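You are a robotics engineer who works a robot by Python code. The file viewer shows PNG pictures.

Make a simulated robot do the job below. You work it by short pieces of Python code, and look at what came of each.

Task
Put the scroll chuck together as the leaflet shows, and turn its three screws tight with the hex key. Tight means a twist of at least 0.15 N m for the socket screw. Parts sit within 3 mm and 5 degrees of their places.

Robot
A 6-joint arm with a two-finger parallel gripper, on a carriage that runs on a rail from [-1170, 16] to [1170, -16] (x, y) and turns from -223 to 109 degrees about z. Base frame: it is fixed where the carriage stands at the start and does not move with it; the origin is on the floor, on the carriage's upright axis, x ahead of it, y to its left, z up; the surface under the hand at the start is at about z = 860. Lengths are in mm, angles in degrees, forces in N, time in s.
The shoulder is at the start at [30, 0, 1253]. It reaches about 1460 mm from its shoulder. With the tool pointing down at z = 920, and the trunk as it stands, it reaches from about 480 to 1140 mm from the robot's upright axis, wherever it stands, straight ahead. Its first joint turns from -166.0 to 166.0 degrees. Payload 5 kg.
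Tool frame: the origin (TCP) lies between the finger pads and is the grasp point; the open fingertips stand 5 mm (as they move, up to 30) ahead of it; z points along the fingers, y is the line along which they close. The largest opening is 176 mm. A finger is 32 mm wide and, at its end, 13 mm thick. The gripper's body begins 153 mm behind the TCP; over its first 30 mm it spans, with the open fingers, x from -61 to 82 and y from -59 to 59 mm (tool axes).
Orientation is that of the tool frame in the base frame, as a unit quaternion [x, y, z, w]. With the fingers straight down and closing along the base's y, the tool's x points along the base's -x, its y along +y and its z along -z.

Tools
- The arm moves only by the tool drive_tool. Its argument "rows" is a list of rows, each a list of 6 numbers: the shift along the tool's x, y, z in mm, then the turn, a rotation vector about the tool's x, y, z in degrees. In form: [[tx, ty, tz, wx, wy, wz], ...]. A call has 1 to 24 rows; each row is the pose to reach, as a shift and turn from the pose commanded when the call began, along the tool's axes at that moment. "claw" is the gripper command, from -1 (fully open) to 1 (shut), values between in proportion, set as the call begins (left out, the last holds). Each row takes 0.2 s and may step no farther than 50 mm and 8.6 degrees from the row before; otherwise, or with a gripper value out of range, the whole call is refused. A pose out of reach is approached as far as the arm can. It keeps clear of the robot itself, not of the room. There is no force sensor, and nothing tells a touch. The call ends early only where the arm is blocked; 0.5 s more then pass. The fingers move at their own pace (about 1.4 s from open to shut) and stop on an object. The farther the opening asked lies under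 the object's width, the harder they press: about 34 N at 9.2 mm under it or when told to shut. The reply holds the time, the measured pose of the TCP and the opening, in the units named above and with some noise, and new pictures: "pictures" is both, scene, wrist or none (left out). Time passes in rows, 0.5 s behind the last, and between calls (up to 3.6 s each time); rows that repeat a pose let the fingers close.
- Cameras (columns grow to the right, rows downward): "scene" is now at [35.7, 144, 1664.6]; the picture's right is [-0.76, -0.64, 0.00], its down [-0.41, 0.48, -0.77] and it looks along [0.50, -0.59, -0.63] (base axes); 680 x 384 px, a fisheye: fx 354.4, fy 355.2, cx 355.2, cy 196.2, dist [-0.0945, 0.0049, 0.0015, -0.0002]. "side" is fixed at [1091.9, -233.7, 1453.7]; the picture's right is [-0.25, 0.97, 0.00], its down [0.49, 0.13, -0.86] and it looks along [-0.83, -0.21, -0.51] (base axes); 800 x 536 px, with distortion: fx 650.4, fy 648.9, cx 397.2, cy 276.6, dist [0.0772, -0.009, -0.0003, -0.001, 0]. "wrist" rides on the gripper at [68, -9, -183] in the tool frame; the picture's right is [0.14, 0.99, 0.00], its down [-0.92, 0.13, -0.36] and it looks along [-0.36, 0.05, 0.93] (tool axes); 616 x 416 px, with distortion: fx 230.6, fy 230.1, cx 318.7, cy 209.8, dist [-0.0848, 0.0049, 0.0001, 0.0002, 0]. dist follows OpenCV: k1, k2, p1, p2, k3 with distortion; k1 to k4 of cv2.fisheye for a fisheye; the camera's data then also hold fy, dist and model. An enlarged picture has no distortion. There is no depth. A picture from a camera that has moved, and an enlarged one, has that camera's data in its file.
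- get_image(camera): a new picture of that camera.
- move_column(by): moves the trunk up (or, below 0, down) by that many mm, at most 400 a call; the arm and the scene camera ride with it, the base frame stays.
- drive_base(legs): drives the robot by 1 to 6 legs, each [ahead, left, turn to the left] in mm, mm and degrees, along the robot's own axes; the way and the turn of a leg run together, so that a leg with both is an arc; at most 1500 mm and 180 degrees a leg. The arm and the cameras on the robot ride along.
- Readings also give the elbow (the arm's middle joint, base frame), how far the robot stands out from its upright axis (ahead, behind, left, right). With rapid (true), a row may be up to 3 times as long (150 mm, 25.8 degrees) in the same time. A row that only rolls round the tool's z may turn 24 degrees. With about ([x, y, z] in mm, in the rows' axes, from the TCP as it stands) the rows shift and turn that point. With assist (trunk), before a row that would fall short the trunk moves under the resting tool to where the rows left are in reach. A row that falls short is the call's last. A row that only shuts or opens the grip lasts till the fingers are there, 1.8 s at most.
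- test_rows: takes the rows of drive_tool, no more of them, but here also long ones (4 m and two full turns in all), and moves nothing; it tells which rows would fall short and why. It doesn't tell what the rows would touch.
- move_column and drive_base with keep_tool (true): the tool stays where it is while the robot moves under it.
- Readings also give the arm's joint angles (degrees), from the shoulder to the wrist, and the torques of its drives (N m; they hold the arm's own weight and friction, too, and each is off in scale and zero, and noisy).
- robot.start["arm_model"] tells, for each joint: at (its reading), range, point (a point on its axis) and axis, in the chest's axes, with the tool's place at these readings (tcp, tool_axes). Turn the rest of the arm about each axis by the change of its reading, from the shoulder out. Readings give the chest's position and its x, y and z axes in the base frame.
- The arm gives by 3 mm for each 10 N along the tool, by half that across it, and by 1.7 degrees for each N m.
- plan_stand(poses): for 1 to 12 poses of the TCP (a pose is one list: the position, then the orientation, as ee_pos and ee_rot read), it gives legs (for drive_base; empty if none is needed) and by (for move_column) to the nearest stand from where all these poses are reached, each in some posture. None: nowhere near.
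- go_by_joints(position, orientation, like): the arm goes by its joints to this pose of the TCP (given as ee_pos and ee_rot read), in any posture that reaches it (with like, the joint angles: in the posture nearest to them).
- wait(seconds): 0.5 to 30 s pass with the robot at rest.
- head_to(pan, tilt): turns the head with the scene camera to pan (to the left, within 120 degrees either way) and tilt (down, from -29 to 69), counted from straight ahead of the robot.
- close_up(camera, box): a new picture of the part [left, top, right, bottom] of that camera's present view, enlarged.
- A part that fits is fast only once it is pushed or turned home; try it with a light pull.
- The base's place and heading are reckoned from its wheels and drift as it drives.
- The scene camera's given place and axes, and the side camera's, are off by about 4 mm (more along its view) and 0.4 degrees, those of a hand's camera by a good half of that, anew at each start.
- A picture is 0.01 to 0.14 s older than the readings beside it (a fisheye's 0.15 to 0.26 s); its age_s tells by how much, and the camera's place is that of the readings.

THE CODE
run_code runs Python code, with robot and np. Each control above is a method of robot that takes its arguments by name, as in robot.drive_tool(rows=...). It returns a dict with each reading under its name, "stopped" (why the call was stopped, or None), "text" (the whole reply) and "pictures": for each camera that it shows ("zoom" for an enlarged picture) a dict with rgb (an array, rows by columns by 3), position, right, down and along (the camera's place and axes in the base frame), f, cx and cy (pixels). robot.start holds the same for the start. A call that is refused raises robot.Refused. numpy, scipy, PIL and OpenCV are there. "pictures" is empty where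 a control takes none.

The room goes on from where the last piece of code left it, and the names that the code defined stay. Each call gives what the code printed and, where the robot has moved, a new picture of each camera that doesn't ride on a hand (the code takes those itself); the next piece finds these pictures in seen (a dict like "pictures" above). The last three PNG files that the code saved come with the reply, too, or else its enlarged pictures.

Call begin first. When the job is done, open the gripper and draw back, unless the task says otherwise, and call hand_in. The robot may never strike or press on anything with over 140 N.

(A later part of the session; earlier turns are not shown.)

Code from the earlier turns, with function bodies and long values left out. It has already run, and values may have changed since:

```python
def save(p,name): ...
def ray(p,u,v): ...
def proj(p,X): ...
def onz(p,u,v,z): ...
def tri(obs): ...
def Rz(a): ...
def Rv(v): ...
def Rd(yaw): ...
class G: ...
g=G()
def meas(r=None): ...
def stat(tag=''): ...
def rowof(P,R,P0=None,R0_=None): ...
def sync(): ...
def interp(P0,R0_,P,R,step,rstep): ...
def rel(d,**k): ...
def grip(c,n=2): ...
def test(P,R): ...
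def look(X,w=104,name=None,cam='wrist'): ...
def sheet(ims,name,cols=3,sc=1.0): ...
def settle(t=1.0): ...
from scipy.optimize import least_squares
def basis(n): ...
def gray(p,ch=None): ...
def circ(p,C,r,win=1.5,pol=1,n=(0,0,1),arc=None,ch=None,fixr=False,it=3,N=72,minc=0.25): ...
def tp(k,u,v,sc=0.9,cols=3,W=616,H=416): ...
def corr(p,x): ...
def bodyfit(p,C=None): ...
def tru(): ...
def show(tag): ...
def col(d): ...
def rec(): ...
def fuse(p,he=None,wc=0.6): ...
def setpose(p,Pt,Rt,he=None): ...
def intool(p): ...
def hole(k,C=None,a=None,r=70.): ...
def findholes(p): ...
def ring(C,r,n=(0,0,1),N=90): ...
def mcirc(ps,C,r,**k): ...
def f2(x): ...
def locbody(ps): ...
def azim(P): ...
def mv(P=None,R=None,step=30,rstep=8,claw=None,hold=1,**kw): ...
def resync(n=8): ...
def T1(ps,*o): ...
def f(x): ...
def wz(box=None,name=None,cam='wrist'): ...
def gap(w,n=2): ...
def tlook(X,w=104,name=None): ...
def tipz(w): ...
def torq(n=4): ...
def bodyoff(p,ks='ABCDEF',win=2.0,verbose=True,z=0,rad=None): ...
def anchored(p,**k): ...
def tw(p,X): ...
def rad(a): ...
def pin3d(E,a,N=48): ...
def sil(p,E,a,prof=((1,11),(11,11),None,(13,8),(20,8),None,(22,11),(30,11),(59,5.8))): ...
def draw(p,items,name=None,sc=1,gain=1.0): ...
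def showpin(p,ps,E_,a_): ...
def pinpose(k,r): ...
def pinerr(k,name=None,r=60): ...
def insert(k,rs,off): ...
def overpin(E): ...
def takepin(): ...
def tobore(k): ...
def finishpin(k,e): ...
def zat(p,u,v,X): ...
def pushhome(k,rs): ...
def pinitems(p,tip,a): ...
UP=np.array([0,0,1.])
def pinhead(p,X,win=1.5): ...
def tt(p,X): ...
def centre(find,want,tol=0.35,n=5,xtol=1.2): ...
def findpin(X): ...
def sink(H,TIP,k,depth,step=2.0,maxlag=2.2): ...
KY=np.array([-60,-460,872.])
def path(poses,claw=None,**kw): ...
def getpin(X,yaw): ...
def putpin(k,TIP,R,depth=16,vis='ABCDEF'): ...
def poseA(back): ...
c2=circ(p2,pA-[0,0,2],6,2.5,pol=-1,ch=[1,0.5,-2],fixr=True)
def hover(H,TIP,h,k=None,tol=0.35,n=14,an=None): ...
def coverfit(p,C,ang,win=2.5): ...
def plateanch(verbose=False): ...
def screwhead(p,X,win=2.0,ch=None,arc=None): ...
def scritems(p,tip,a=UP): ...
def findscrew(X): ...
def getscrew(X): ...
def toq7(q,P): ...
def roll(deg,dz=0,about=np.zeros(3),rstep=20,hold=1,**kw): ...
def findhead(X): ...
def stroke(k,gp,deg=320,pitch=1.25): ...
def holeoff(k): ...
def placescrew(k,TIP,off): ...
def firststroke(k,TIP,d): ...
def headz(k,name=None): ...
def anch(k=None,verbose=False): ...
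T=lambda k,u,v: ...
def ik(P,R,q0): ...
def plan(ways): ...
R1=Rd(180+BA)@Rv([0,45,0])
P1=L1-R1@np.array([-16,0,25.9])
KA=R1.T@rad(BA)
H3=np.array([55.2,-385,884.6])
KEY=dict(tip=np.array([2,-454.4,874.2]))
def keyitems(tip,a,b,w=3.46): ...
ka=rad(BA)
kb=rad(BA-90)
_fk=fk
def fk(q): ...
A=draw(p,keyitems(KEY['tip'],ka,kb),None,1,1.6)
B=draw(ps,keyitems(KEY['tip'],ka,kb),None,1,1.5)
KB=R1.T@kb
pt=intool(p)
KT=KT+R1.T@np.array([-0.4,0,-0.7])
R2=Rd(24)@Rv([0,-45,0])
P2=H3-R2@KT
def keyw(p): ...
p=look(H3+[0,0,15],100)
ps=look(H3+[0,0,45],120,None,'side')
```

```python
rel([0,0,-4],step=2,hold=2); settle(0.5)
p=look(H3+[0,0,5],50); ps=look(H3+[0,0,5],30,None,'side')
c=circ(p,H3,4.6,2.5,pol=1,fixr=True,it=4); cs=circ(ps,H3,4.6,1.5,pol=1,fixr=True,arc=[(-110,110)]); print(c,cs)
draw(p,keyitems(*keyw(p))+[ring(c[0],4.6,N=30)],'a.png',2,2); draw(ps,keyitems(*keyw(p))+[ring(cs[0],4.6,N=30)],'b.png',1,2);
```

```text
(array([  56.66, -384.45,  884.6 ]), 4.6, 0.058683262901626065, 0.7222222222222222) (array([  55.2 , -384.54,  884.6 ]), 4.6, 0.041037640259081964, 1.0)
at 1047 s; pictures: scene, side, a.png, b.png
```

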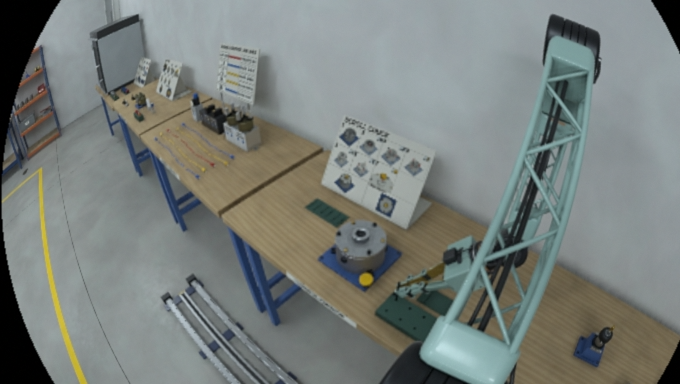

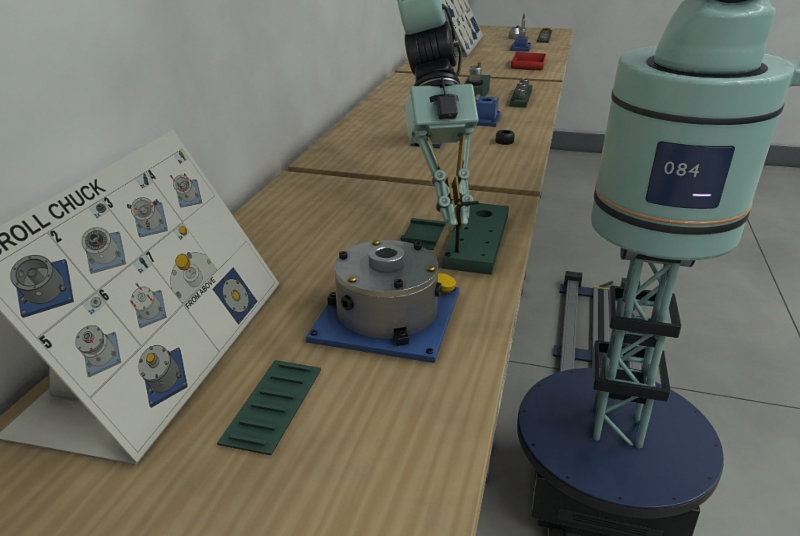

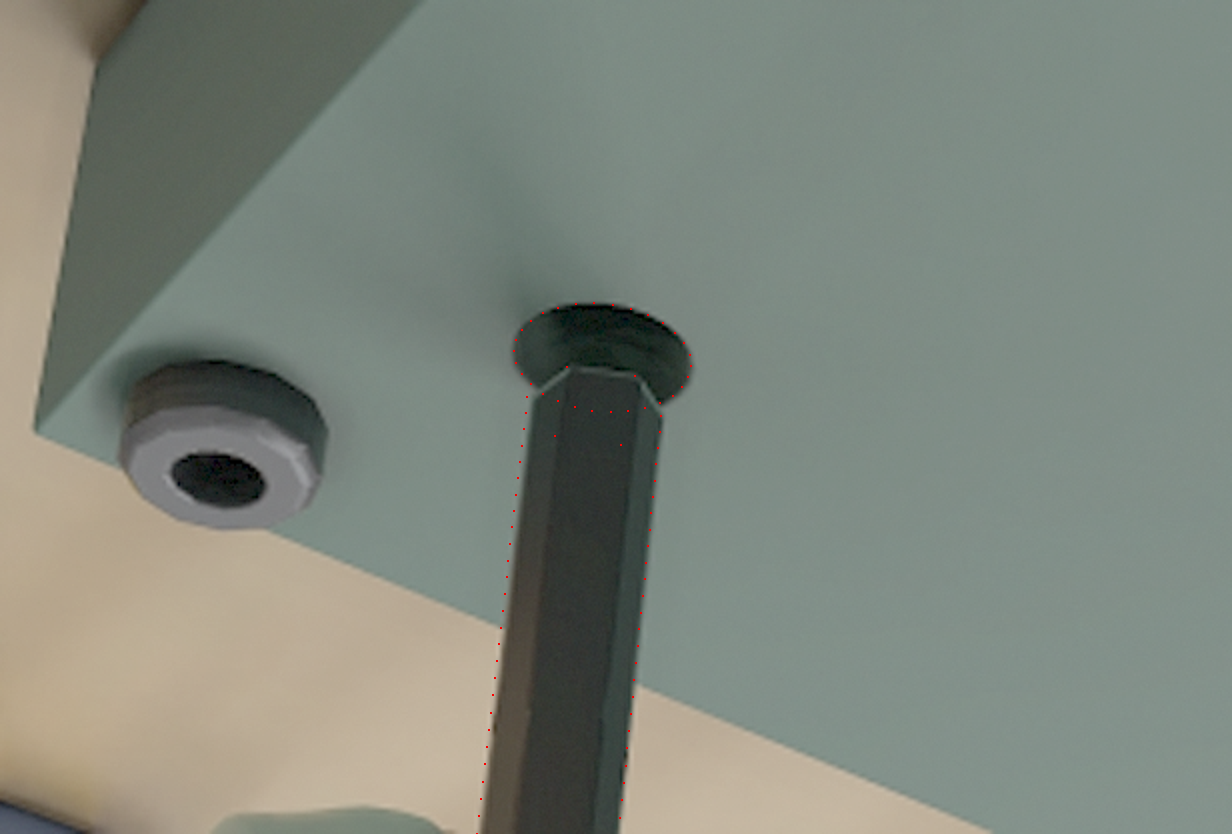

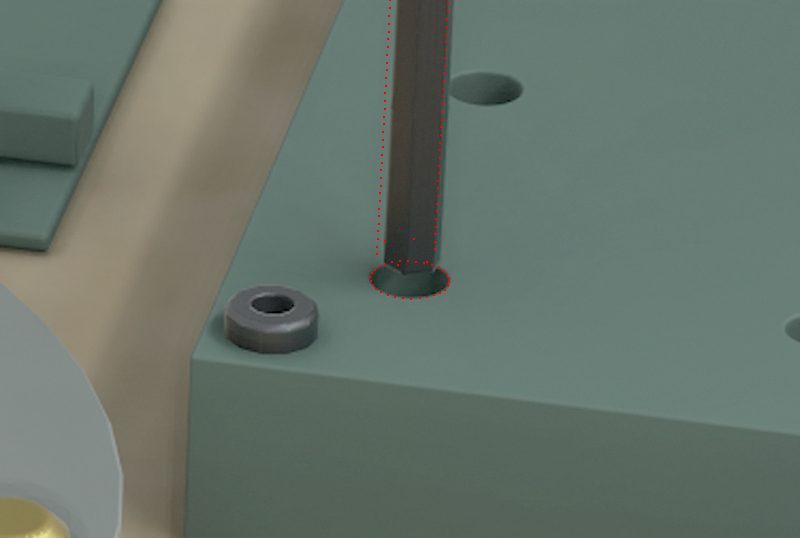

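```python
def reloff(obs):
    "obs: (picture, reference point as seen there, pixel of the thing) -> 3D offset of thing from reference"
    s=least_squares(lambda d:np.concatenate([(proj(p,X+d)[0]-uv)*np.linalg.norm(X-p['position'])/p['f'] for p,X,uv in obs]),np.zeros(3)); return s.x,s.fun
d,res=reloff([(p,c[0],np.array([596.5,405])/2-0.25),(ps,cs[0],np.array([411,262]))]); print(d,res)
z0=g.P[2]-d[2]   # command height at which the tip is level with the mouth
if np.hypot(*d[:2])<0.9:
    for dep in (1.5,4,8,13,18,21,23,25):
        mv([g.P[0],g.P[1],z0-dep],step=2,hold=2); p=look(H3+[0,0,10],90)
        c2=circ(p,np.array([72.,-401,888.6])+[0,0,0],2.6,3,pol=1,it=4) if dep==1.5 else circ(p,c2[0],2.6,2.5,pol=1,it=4)
        print(dep,(meas()[0]-g.P),c2[0],g.r['joint torques'])
        if (meas()[0]-g.P)[2]>2.2: break
draw(p,keyitems(*keyw(p)),'a.png',2,1.8); ps=look(H3+[0,0,35],110,None,'side'); draw(ps,keyitems(*keyw(p)),'b.png',1,1.5);
```

```text
[0.51 0.26 2.54] [-0.02 -0.01  0.02 -0.01]
1.5 [-0.38  0.16 -1.36] [  73.65 -398.64  888.6 ] [0.14, -51.84, 1.22, 4.51, -0.6, 1.48, -0.22]
4 [-1.18  0.26 -0.46] [  73.06 -398.09  888.6 ] [0.36, -53.39, 2.16, 5.62, -0.49, 1.41, -0.22]
8 [ 0.22  1.86 -0.06] [  72.92 -398.14  888.6 ] [0.06, -52.3, 1.56, 4.6, -0.63, 1.48, -0.26]
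13 [-0.38  0.46 -0.06] [  73.17 -397.8   888.6 ] [1.09, -53.17, 2.53, 4.91, -0.76, 1.47, -0.34]
18 [ 0.22  0.56 -0.16] [  72.69 -398.14  888.6 ] [1.44, -54.07, 2.42, 5.42, -0.78, 1.44, -0.19]
21 [-0.98  0.76 -1.06] [  72.18 -397.92  888.6 ] [-0.36, -52.4, 1.95, 5.75, -0.59, 1.47, -0.32]
23 [-1.08  0.86  0.84] [  70.54 -398.85  888.6 ] [0.52, -51.55, 2.33, 5.1, -0.39, 0.1, -0.18]
25 [-1.48  0.86  2.74] [  70.92 -398.22  888.6 ] [0.52, -49.08, 2.35, 5.03, -0.31, -1.88, -0.21]
at 1055 s; pictures: scene, side, a.png, b.png
```

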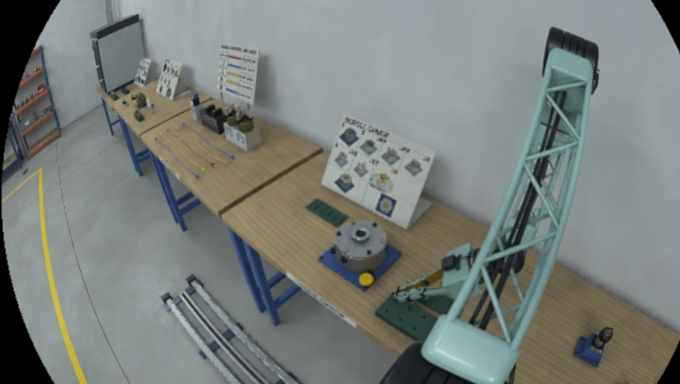

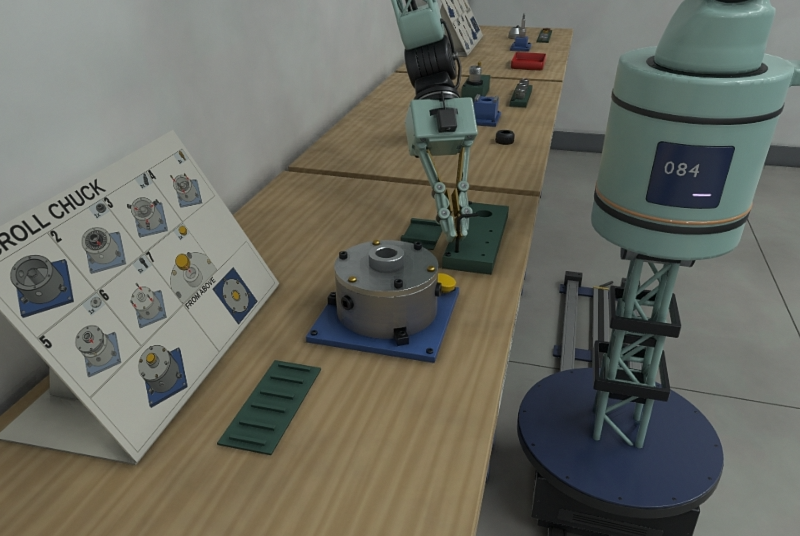

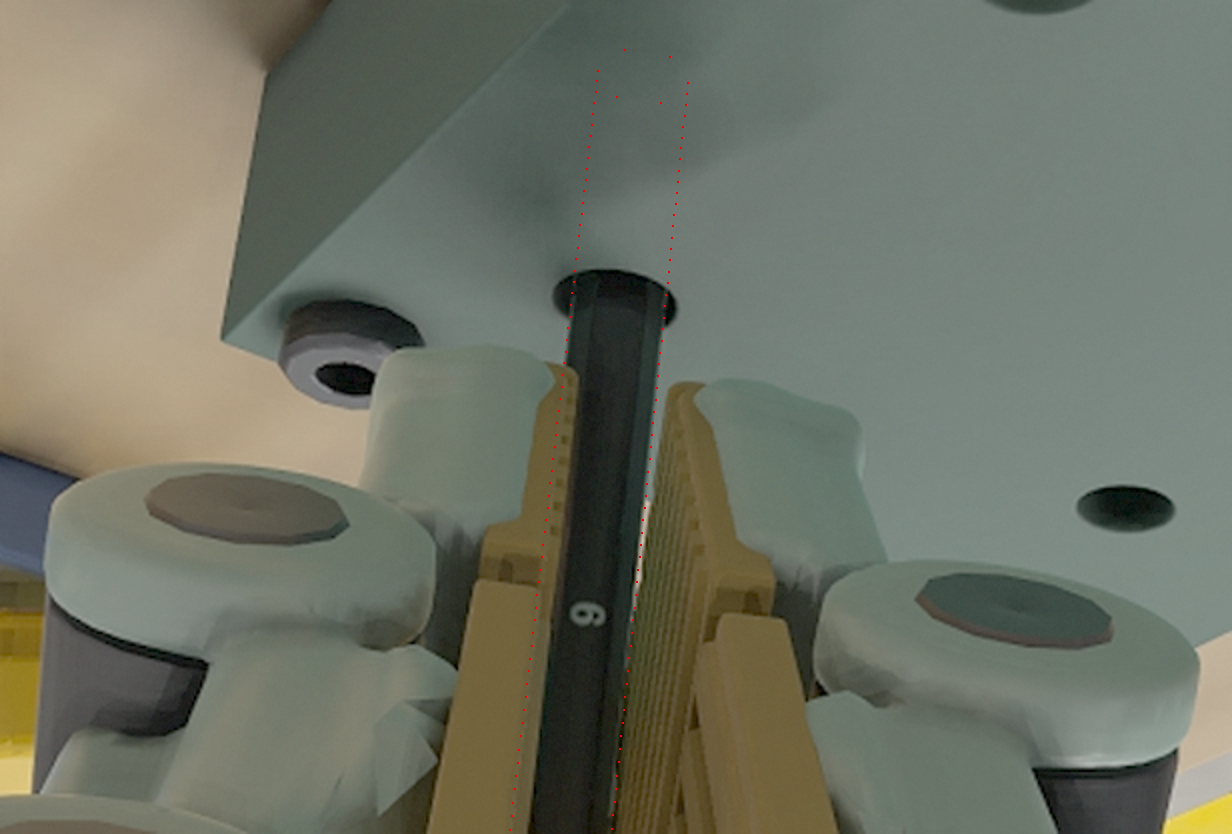

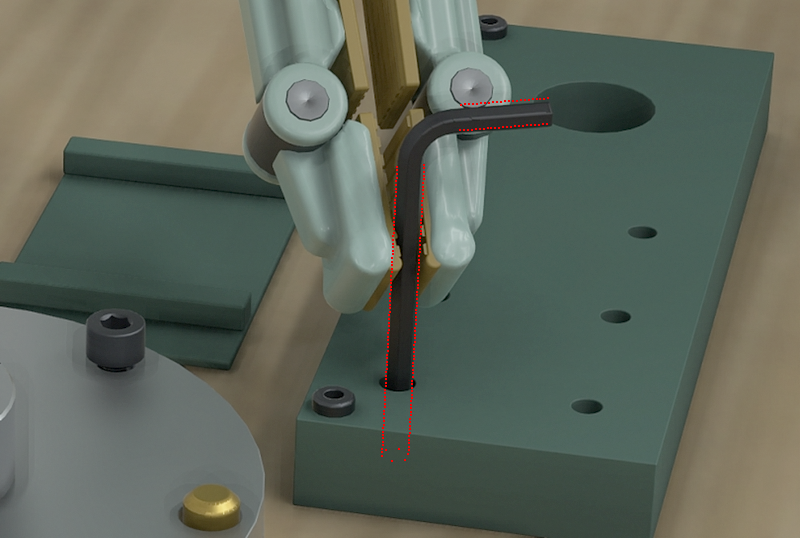

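```python
rel([0,0,3.6],step=2,hold=2); P2REL=g.P.copy(); print(P2REL,torq(2))
gap(11,3); gap(15,3); gap(20,3); gap(30,3); settle(1)
rel(-g.R[:,2]*45,step=8); settle(1)
pK1=look(H3+[0,0,35],190); psK=look(H3+[0,0,35],110,None,'side'); draw(pK1,[],'a.png',2,1.8); draw(psK,[],'b.png',1,1.5);
```

```text
[  35.38 -393.66  929.26] [  1.16 -52.49   1.12   4.98  -0.48   1.18  -0.22]
at 1064 s; pictures: scene, side, a.png, b.png
```

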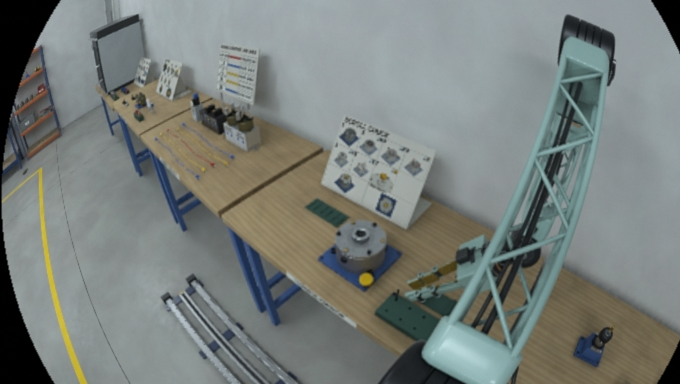

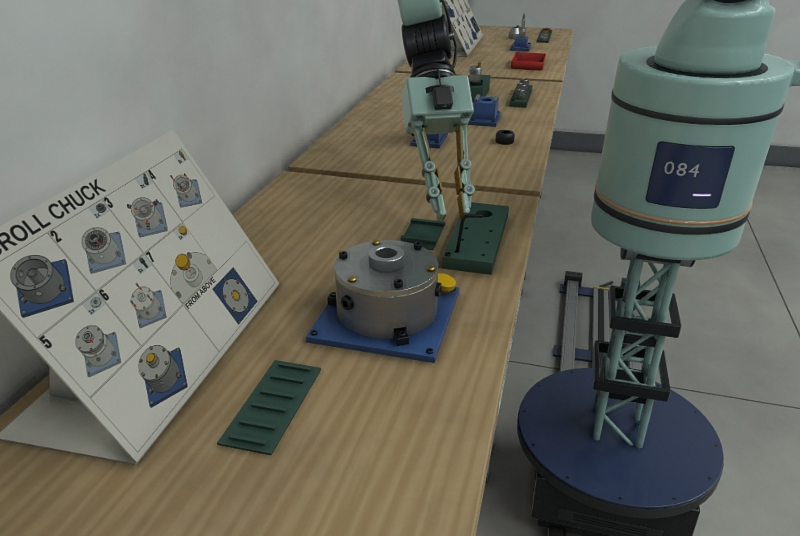

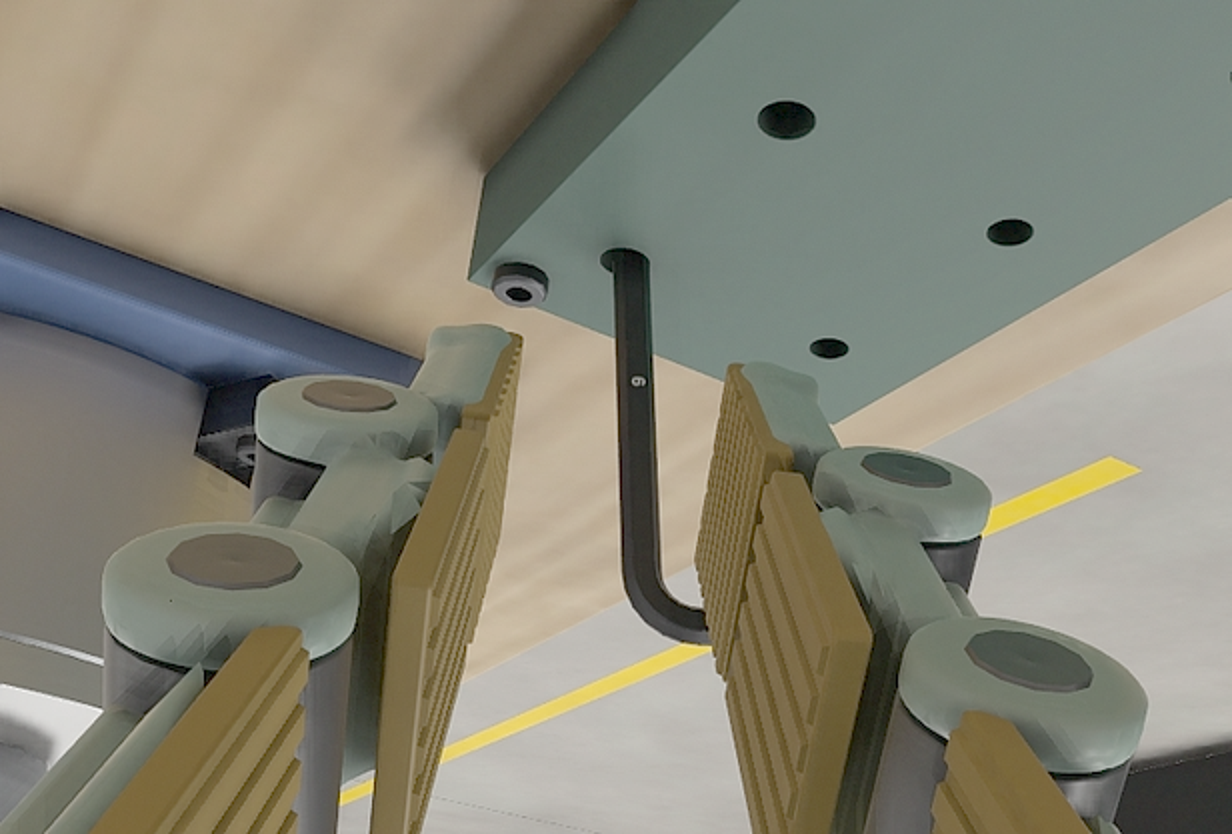

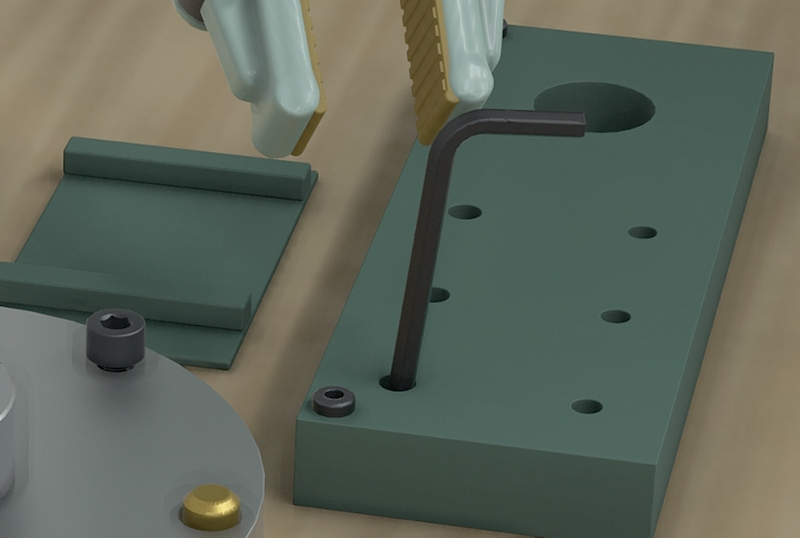

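```python
mv([10,-450,1000],step=12); mv([20,-500,1030],R1@Rz(165),step=15,rstep=4); roll(-165,rstep=12); settle(0.5); mv([0,-560,1100],R1,step=20); mv(R=Rd(-170),rstep=3); stat()
mv([30,-540,1220]); col(-140); mv([30,-540,1220]); col(-140); g.dz=-180; settle(); stat(); print(g.r['chest position'],g.r['trunk travel left (down, up)'])
gap(70); mv([40,-480,1080],Rd(-60)); 
E=[]
VU=[]
for P,yaw in (([55,-390,1040],-60),([55,-390,1040],20),([55,-390,1040],100)):
    mv(P,Rd(yaw)); settle(); stat(); VU.append(look(H3+[-5,10,50],130))
psK=look(H3+[0,10,35],100,None,'side')
sheet([draw(p,[],None,1,1.8) for p in VU],'a.png',2,1.5); draw(psK,[],'b.png',1,1.5);
```

```text
P [  -0.9 -560.4 1099.6] err [-0.9 -0.4 -0.4] rerr [-0.06 -0.58  0.1 ] gap 29.8 q [68.2, 34.3, 0.0, 125.9, 1.4, 19.6, 100.1] stop None
 P [  28.8 -539.3 1079.9] err [-1.2  0.7 -0.1] rerr [ 0.01 -0.11 -0.02] gap 29.8 q [64.8, 15.1, 0.0, 115.7, 0.1, 49.2, 104.9] stop None
[-254.7, 2.7, 1071.6] [-38.0, 312.0]
 P [  53.5 -388.2 1039.8] err [-1.5  1.8 -0.2] rerr [ 0.06  0.1  -0.  ] gap 70.0 q [54.4, 9.0, 0.0, 131.4, 0.1, 39.6, 5.2] stop None
 P [  53.4 -389.  1039.4] err [-1.6  1.  -0.6] rerr [ 0.13 -0.09  0.04] gap 70.0 q [54.5, 9.0, 0.0, 131.3, 0.2, 39.8, -75.0] stop None
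 P [  53.7 -388.6 1039.9] err [-1.3  1.4 -0.1] rerr [ 0.01 -0.16  0.14] gap 70.0 q [54.5, 8.9, 0.0, 131.4, 0.2, 39.5, -155.2] stop None
at 1100 s; pictures: scene, side, a.png, b.png
```

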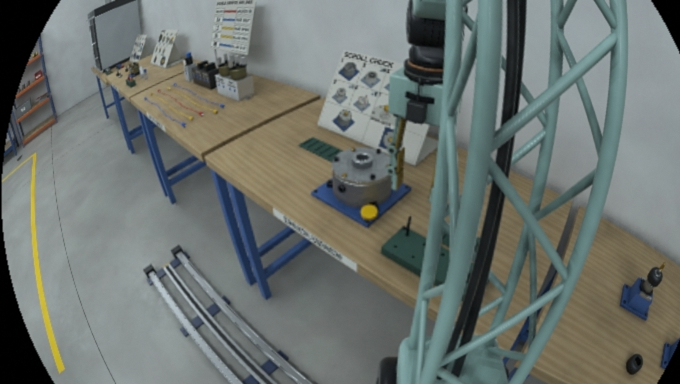

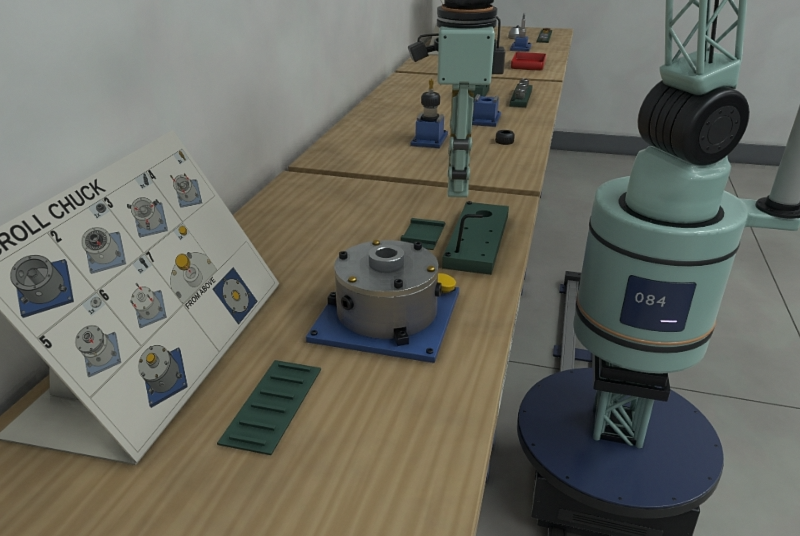

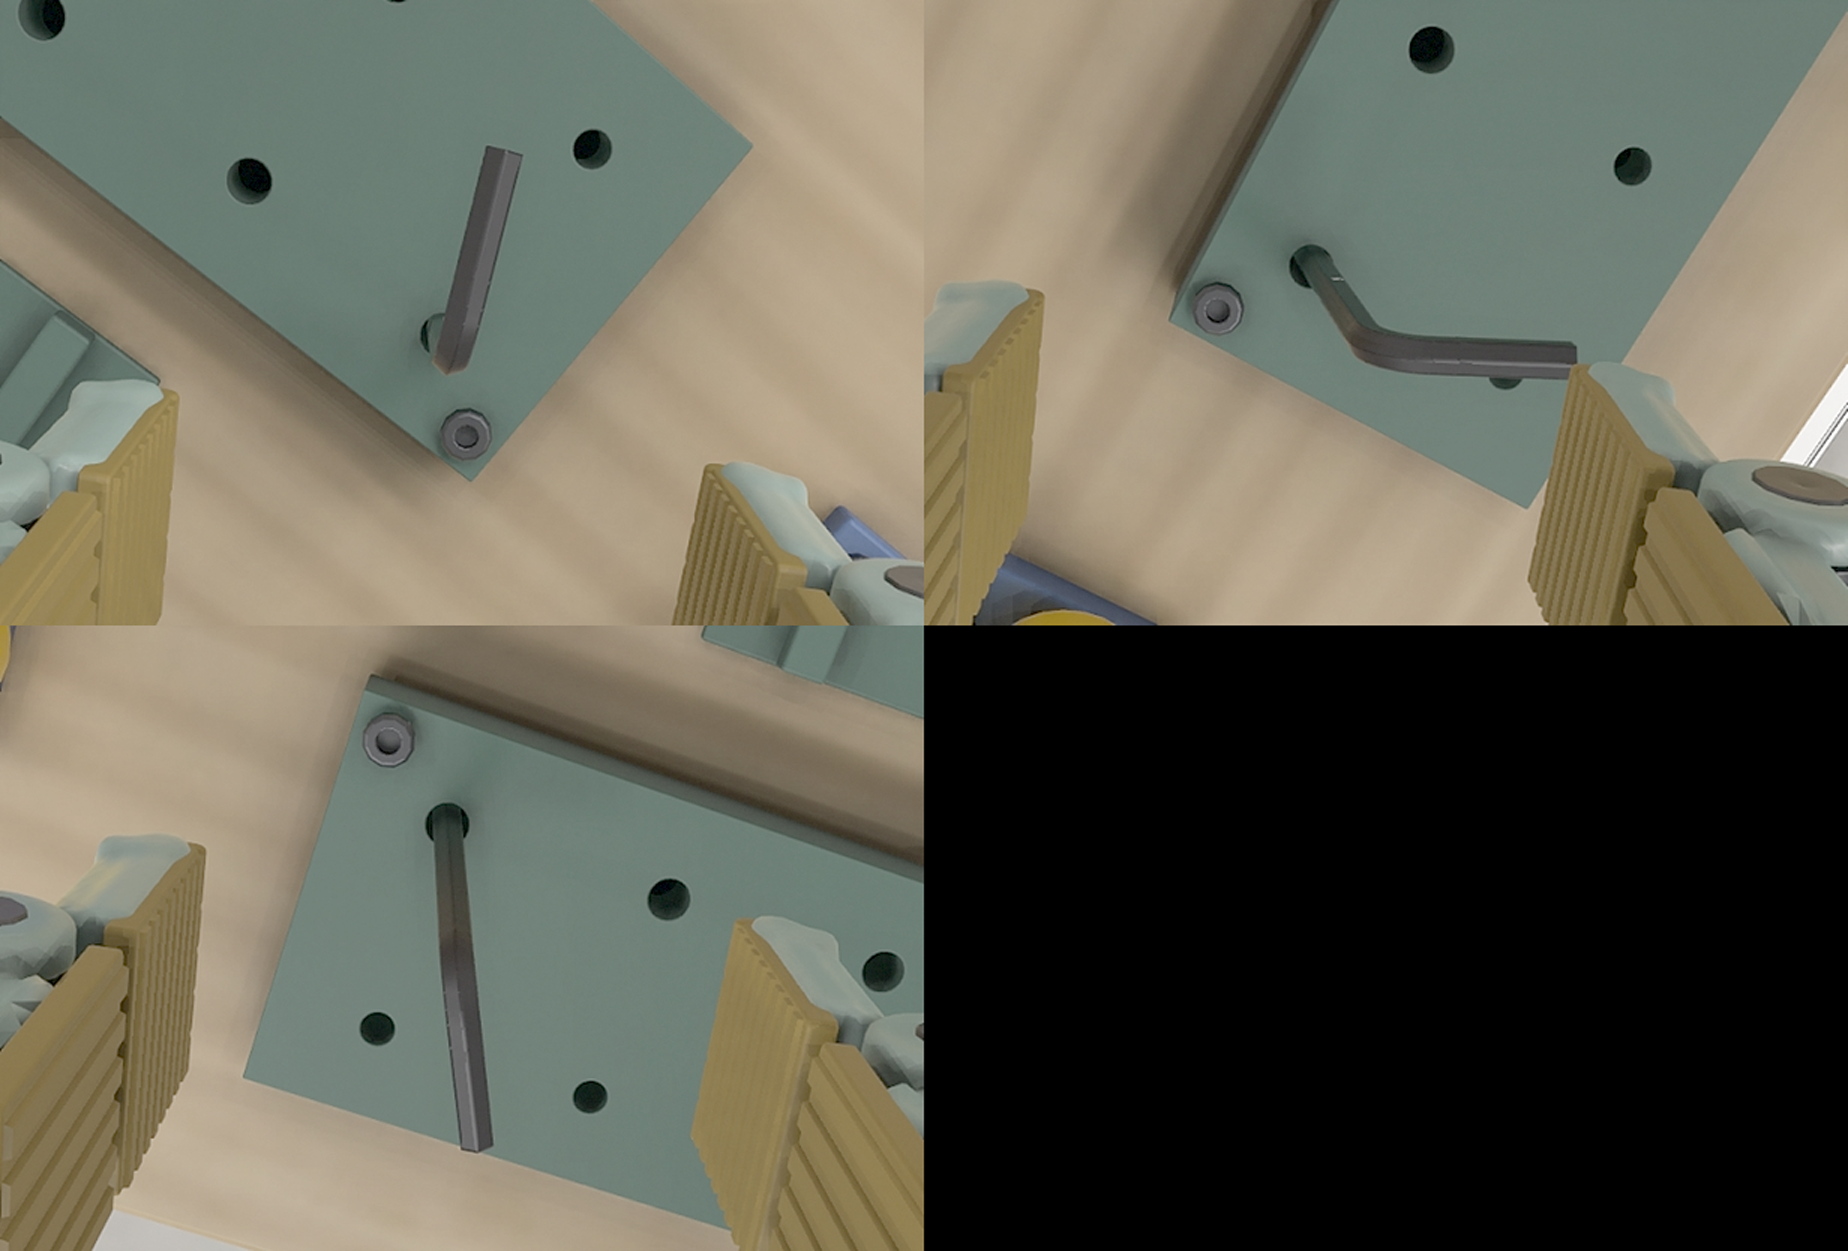

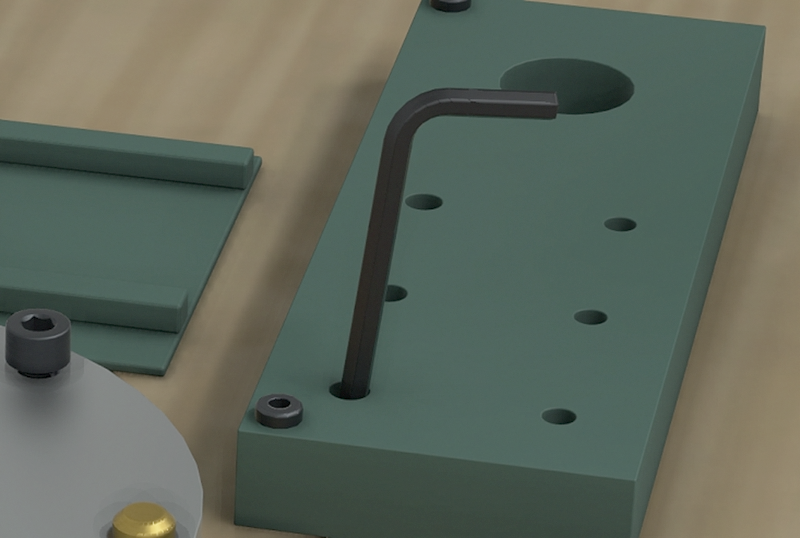

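```python
E_=tri([(VU[0],*tp(0,504,152,1.5,2)),(VU[1],*tp(1,1577,360,1.5,2)),(VU[2],*tp(2,477,1149,1.5,2))]); print('end',E_)
E2=tri([(VU[0],*tp(0,504,152,1.5,2)),(VU[1],*tp(1,1577,360,1.5,2)),(VU[2],*tp(2,477,1149,1.5,2)),(psK,556,106)]); print('end+side',E2)
B_=tri([(VU[0],*tp(0,450,360,1.5,2)),(VU[1],*tp(1,1368,348,1.5,2)),(VU[2],*tp(2,456,965,1.5,2))]); print('bend',B_)
M_=tri([(VU[1],*tp(1,1314,268,1.5,2)),(VU[2],*tp(2,449,824,1.5,2)),(psK,355,390)]); print('mouth',M_)
```

```text
end (array([  36.28, -345.38,  955.86]), array([0.32, 0.3 , 0.41]))
end+side (array([  36.45, -344.55,  952.59]), array([1.25, 0.3 , 0.64, 0.61]))
bend (array([  50.51, -377.18,  955.74]), array([0.59, 0.46, 0.5 ]))
mouth (array([  55.66, -383.93,  885.04]), array([0.62, 0.94, 0.82]))
at 1100 s; pictures: none, as the robot has not moved
```

```python
def keypose(mouth,az,lean,depth=22):
    h=np.array([np.cos(np.radians(az)),np.sin(np.radians(az)),0]); s,c=np.sin(np.radians(lean)),np.cos(np.radians(lean))
    a=-(h*s+UP*c); b=h*c-UP*s
    return mouth+a*depth,a,b
# lean from the side picture
for lean in (4,5,6,7):
    tip,a,b=keypose(np.array([55.0,-384.0,884.6]),114,lean)
    print(lean,proj(psK,tip-a*22),proj(psK,tip-a*80),proj(psK,tip-a*93+b*34))
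tip,a,b=keypose(np.array([55.0,-384.0,884.6]),114,5.8)
it=keyitems(tip,a,b)
sheet([draw(v,it,None,1,1.3) for v in VU]+[draw(psK,it,None,1,1.3)],'a.png',2,1.1)
```

```text
4 [[351.51 390.25]] [[380.93 160.29]] [[535.03 105.33]]
5 [[351.51 390.25]] [[385.31 160.27]] [[539.99 107.73]]
6 [[351.51 390.25]] [[389.68 160.31]] [[544.89 110.22]]
7 [[351.51 390.25]] [[394.04 160.43]] [[549.72 112.79]]
at 1100 s; pictures: a.png
```

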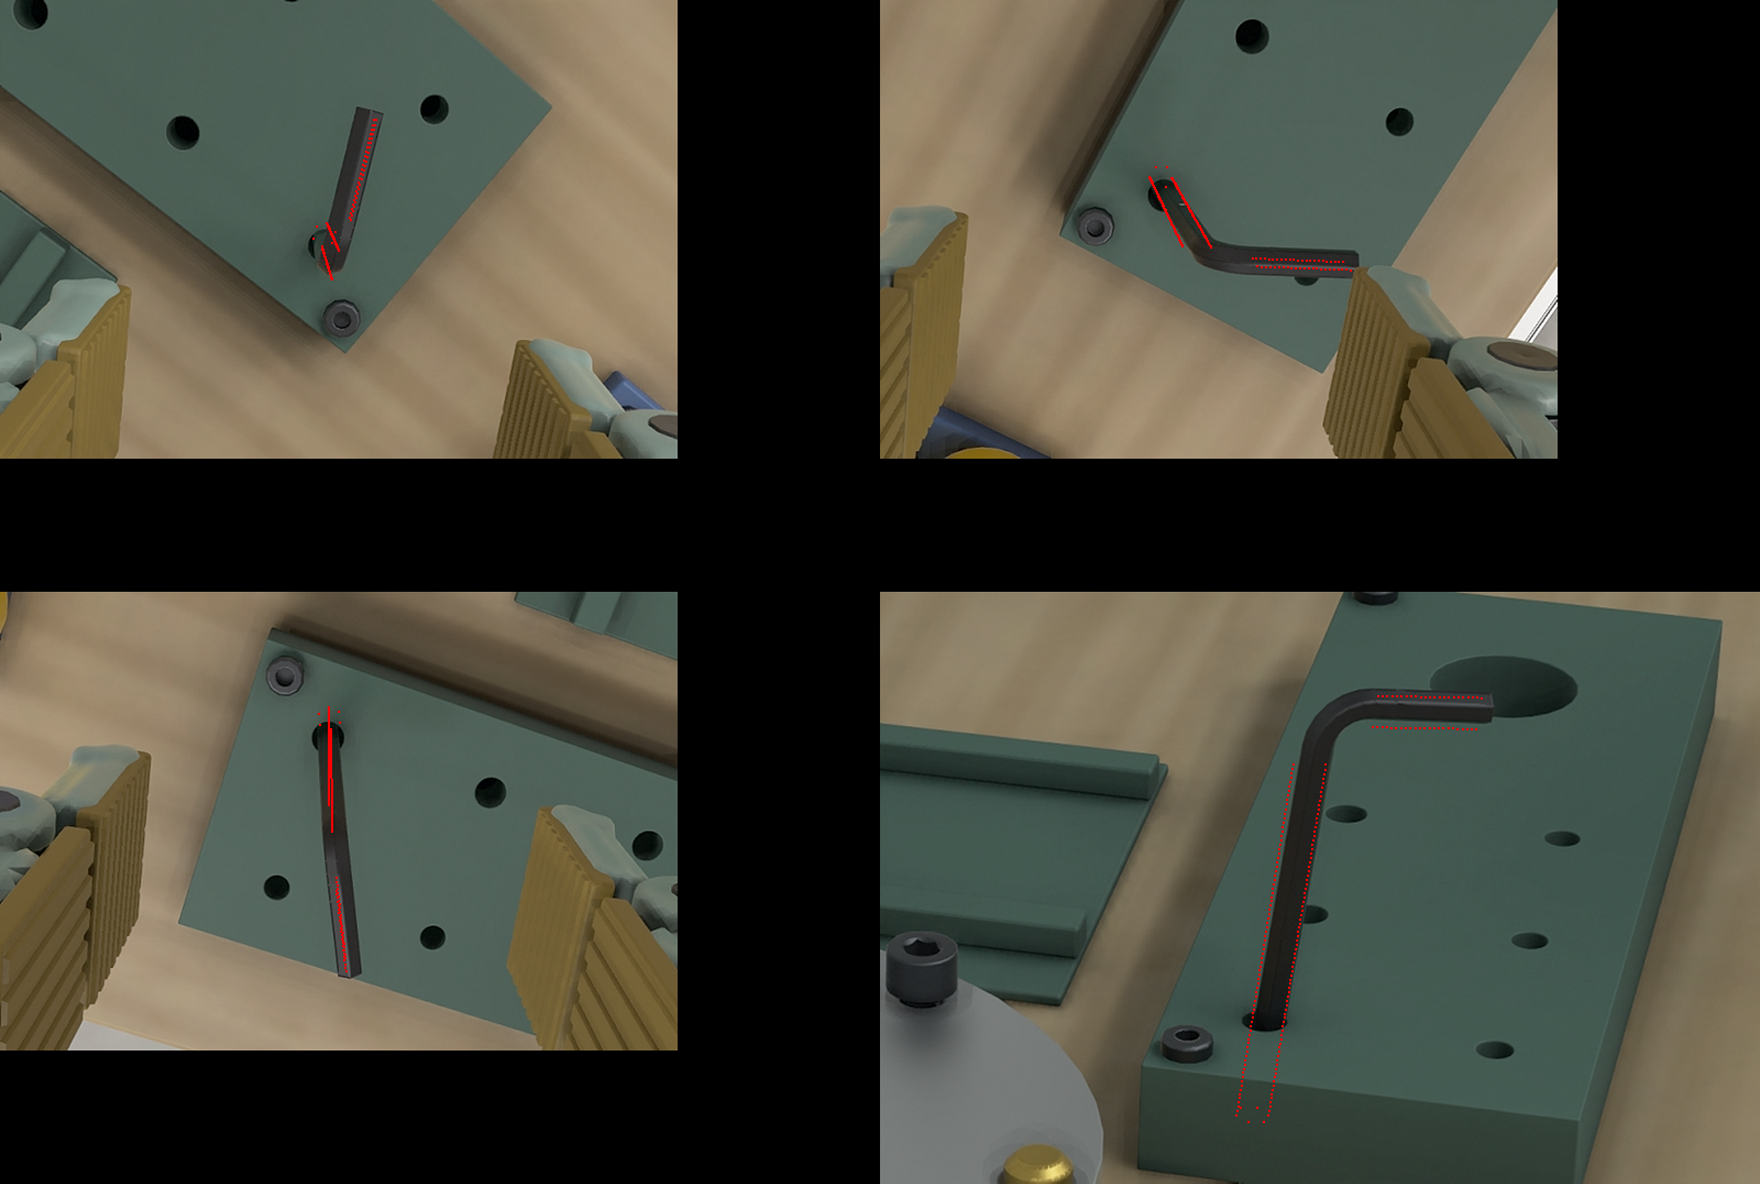

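```python
resync()
tipK,aK,bK=keypose(np.array([55.0,-384.0,884.6]),114,6.0,20.5)
RG=np.stack([-bK,np.cross(aK,-bK),aK],1); PG=tipK-aK*(93+4)
print(PG,test(PG-aK*45,RG),test(PG,RG))
mv(PG-aK*45,RG,step=20,rstep=5,hold=2); gap(26,3); settle(1); stat()
p=look(tipK-aK*80,150); ps=look(tipK-aK*100,150,None,'side')
it=keyitems(tipK,aK,bK)
sheet([draw(p,it,None,1,1.3),draw(ps,it,None,1,1.3)],'a.png',2,1.1)
```

```text
resync [ 0.13 -0.33 -0.12] [0.73 0.76 0.87] [-0.03 -0.02  0.03]
[  51.75 -376.69  960.68] every row is in reach every row is in reach
 P [  49.9 -373.  1005.4] err [ 0.1 -0.6 -0. ] rerr [-0.25  0.14 -0.06] gap 25.9 q [52.6, 8.2, 0.0, 138.9, -3.4, 27.1, -164.0] stop None
at 1112 s; pictures: scene, side, a.png
```

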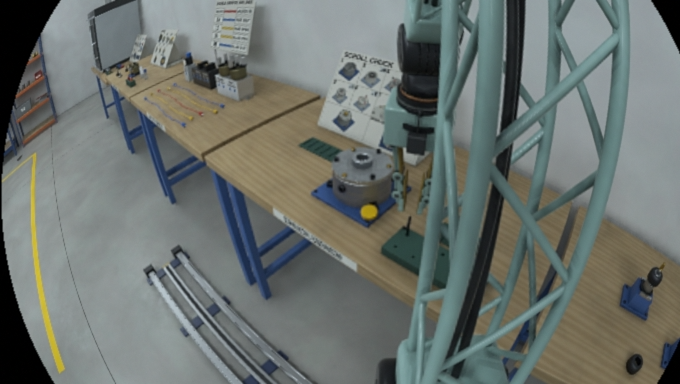

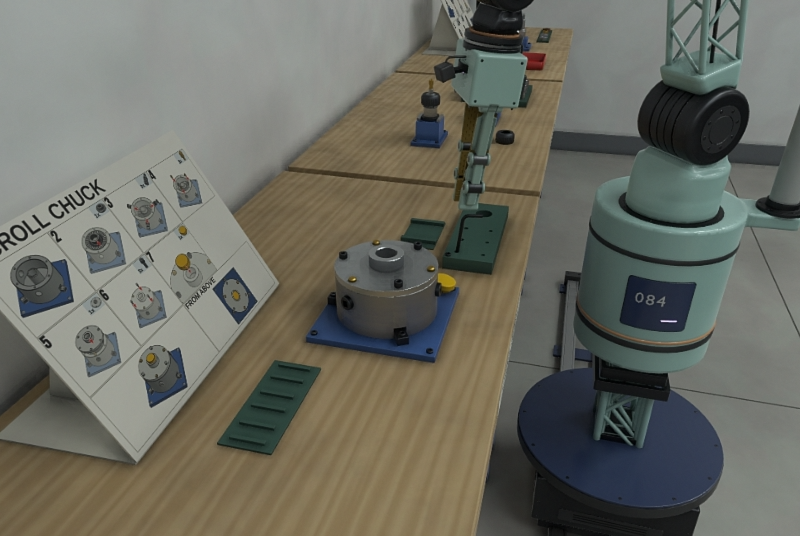

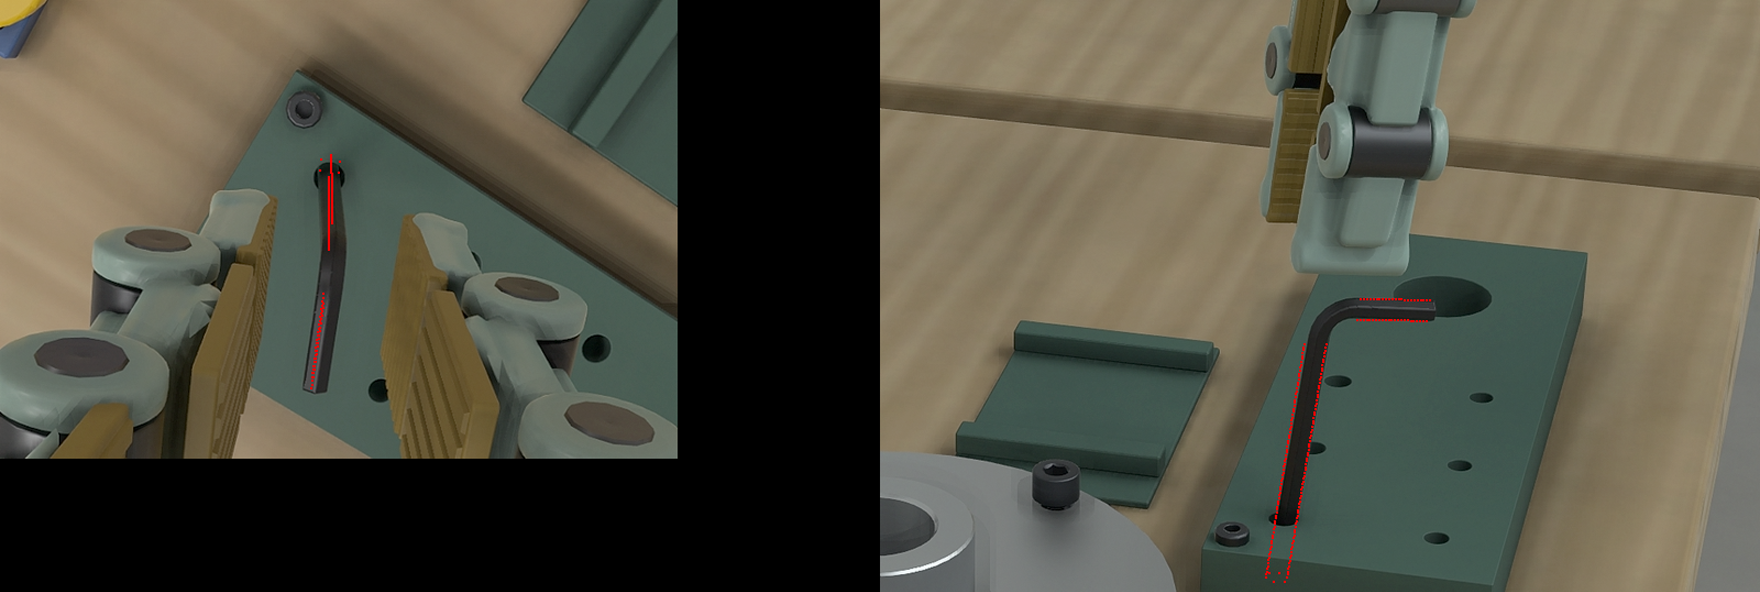

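```python
mv(PG,RG,step=12,hold=2); gap(14,3); settle(0.5); stat()
p=look(tipK-aK*80,130); ps=look(tipK-aK*70,130,None,'side')
print(tt(p,tipK),tt(p,tipK-aK*93))
sheet([draw(p,it,None,1,1.3),draw(ps,it,None,1,1.3)],'a.png',2,1.1)
```

```text
P [  51.7 -376.4  961.4] err [-0.   0.3  0.7] rerr [-0.25  0.14 -0.06] gap 14.1 q [52.7, 12.8, 0.0, 141.1, -4.4, 20.3, -163.0] stop None
[-0.01 -0.29 97.19] [0.01 0.02 4.19]
at 1115 s; pictures: scene, side, a.png
```

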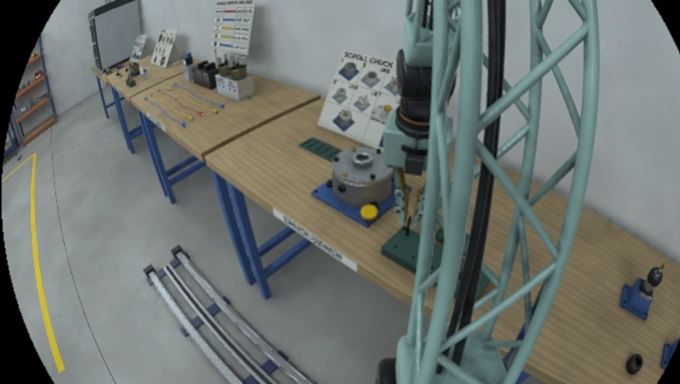

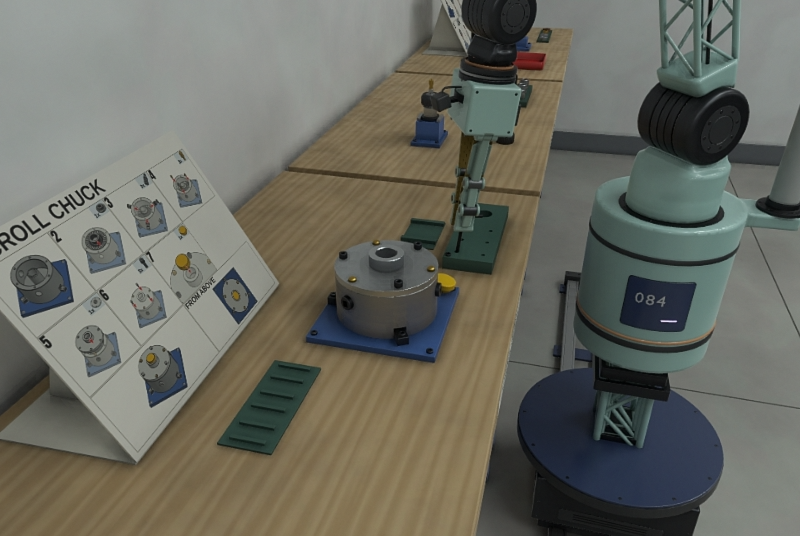

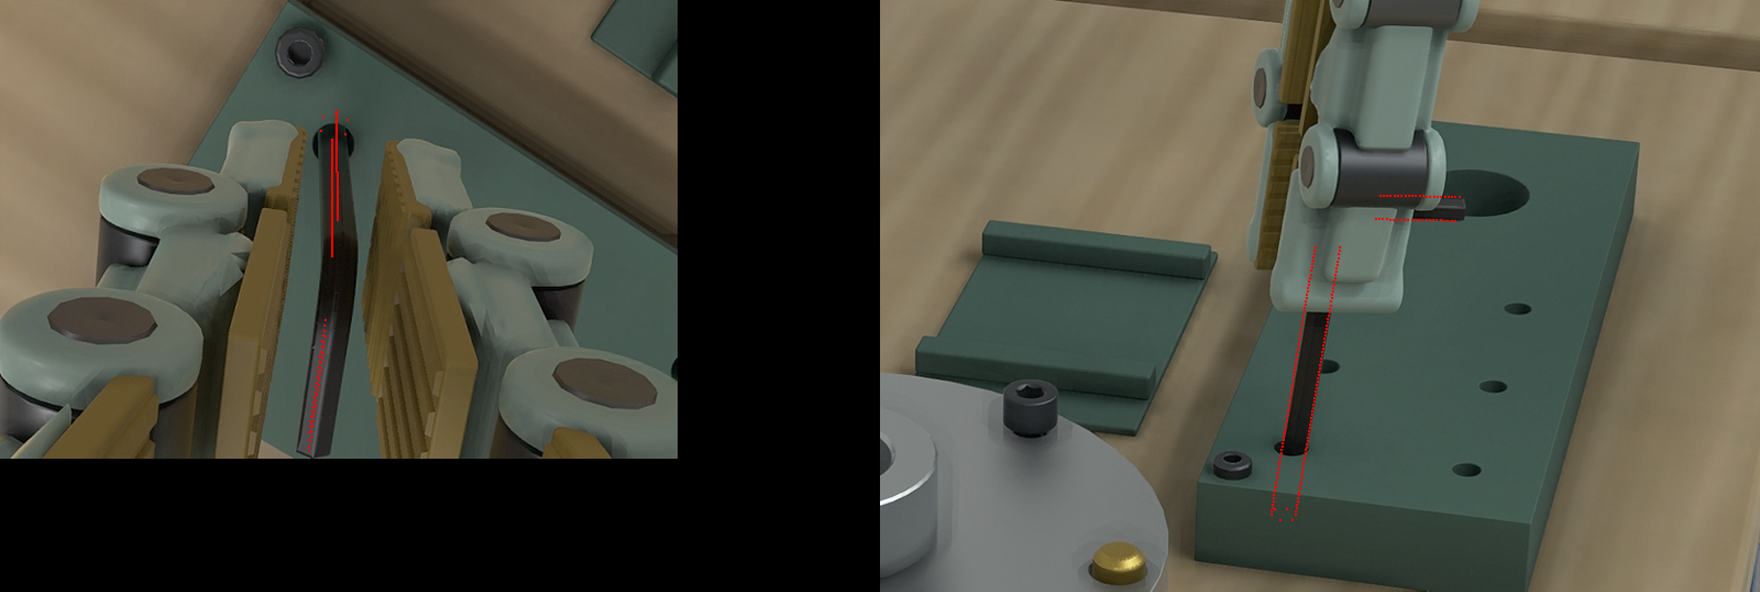

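```python
gap(8,2); grip(1,4); settle(0.5); stat('gripped')
mv(PG-aK*30,RG,step=6,hold=2); stat('out')
ps0=look(tipK-aK*60,110,None,'side')
mv(PG-aK*30+[0,0,60],Rd(114),step=15,rstep=2,hold=2); stat('up')
p=tlook([0,0,60],110); ps=look(g.P+g.R@np.array([0,0,55.]),150,None,'side')
KTIP=np.array([0,0,97.]); 
def keyw(P,R,tip=None,a=None,b=None):
    tip=KTIP if tip is None else tip
    a=np.array([0,0,1.]) if a is None else a; b=np.array([-1.,0,0]) if b is None else b
    return keyitems(P+R@tip,R@a,R@b)
it=keyw(*p['tool'])
sheet([draw(p,it,None,1,1.3),draw(ps,it,None,1,1.3),ps0],'a.png',2,1.1)
```

```text
gripped P [  51.7 -376.5  961.3] err [-0.   0.2  0.6] rerr [-0.25  0.14 -0.06] gap 6.1 q [52.7, 12.8, 0.0, 141.2, -4.4, 20.2, -163.1] stop None
out P [  51.7 -374.9  990.8] err [ 1.2 -1.1  0.3] rerr [-0.15  0.08 -0.05] gap 6.1 q [52.5, 9.8, 0.0, 139.7, -3.7, 24.8, -163.6] stop None
up P [  50.2 -376.9 1049.6] err [-0.3 -3.1 -0.9] rerr [0.12 0.19 0.08] gap 6.1 q [53.7, 7.3, 0.0, 131.9, -0.1, 41.0, -168.0] stop None
at 1120 s; pictures: scene, side, a.png
```

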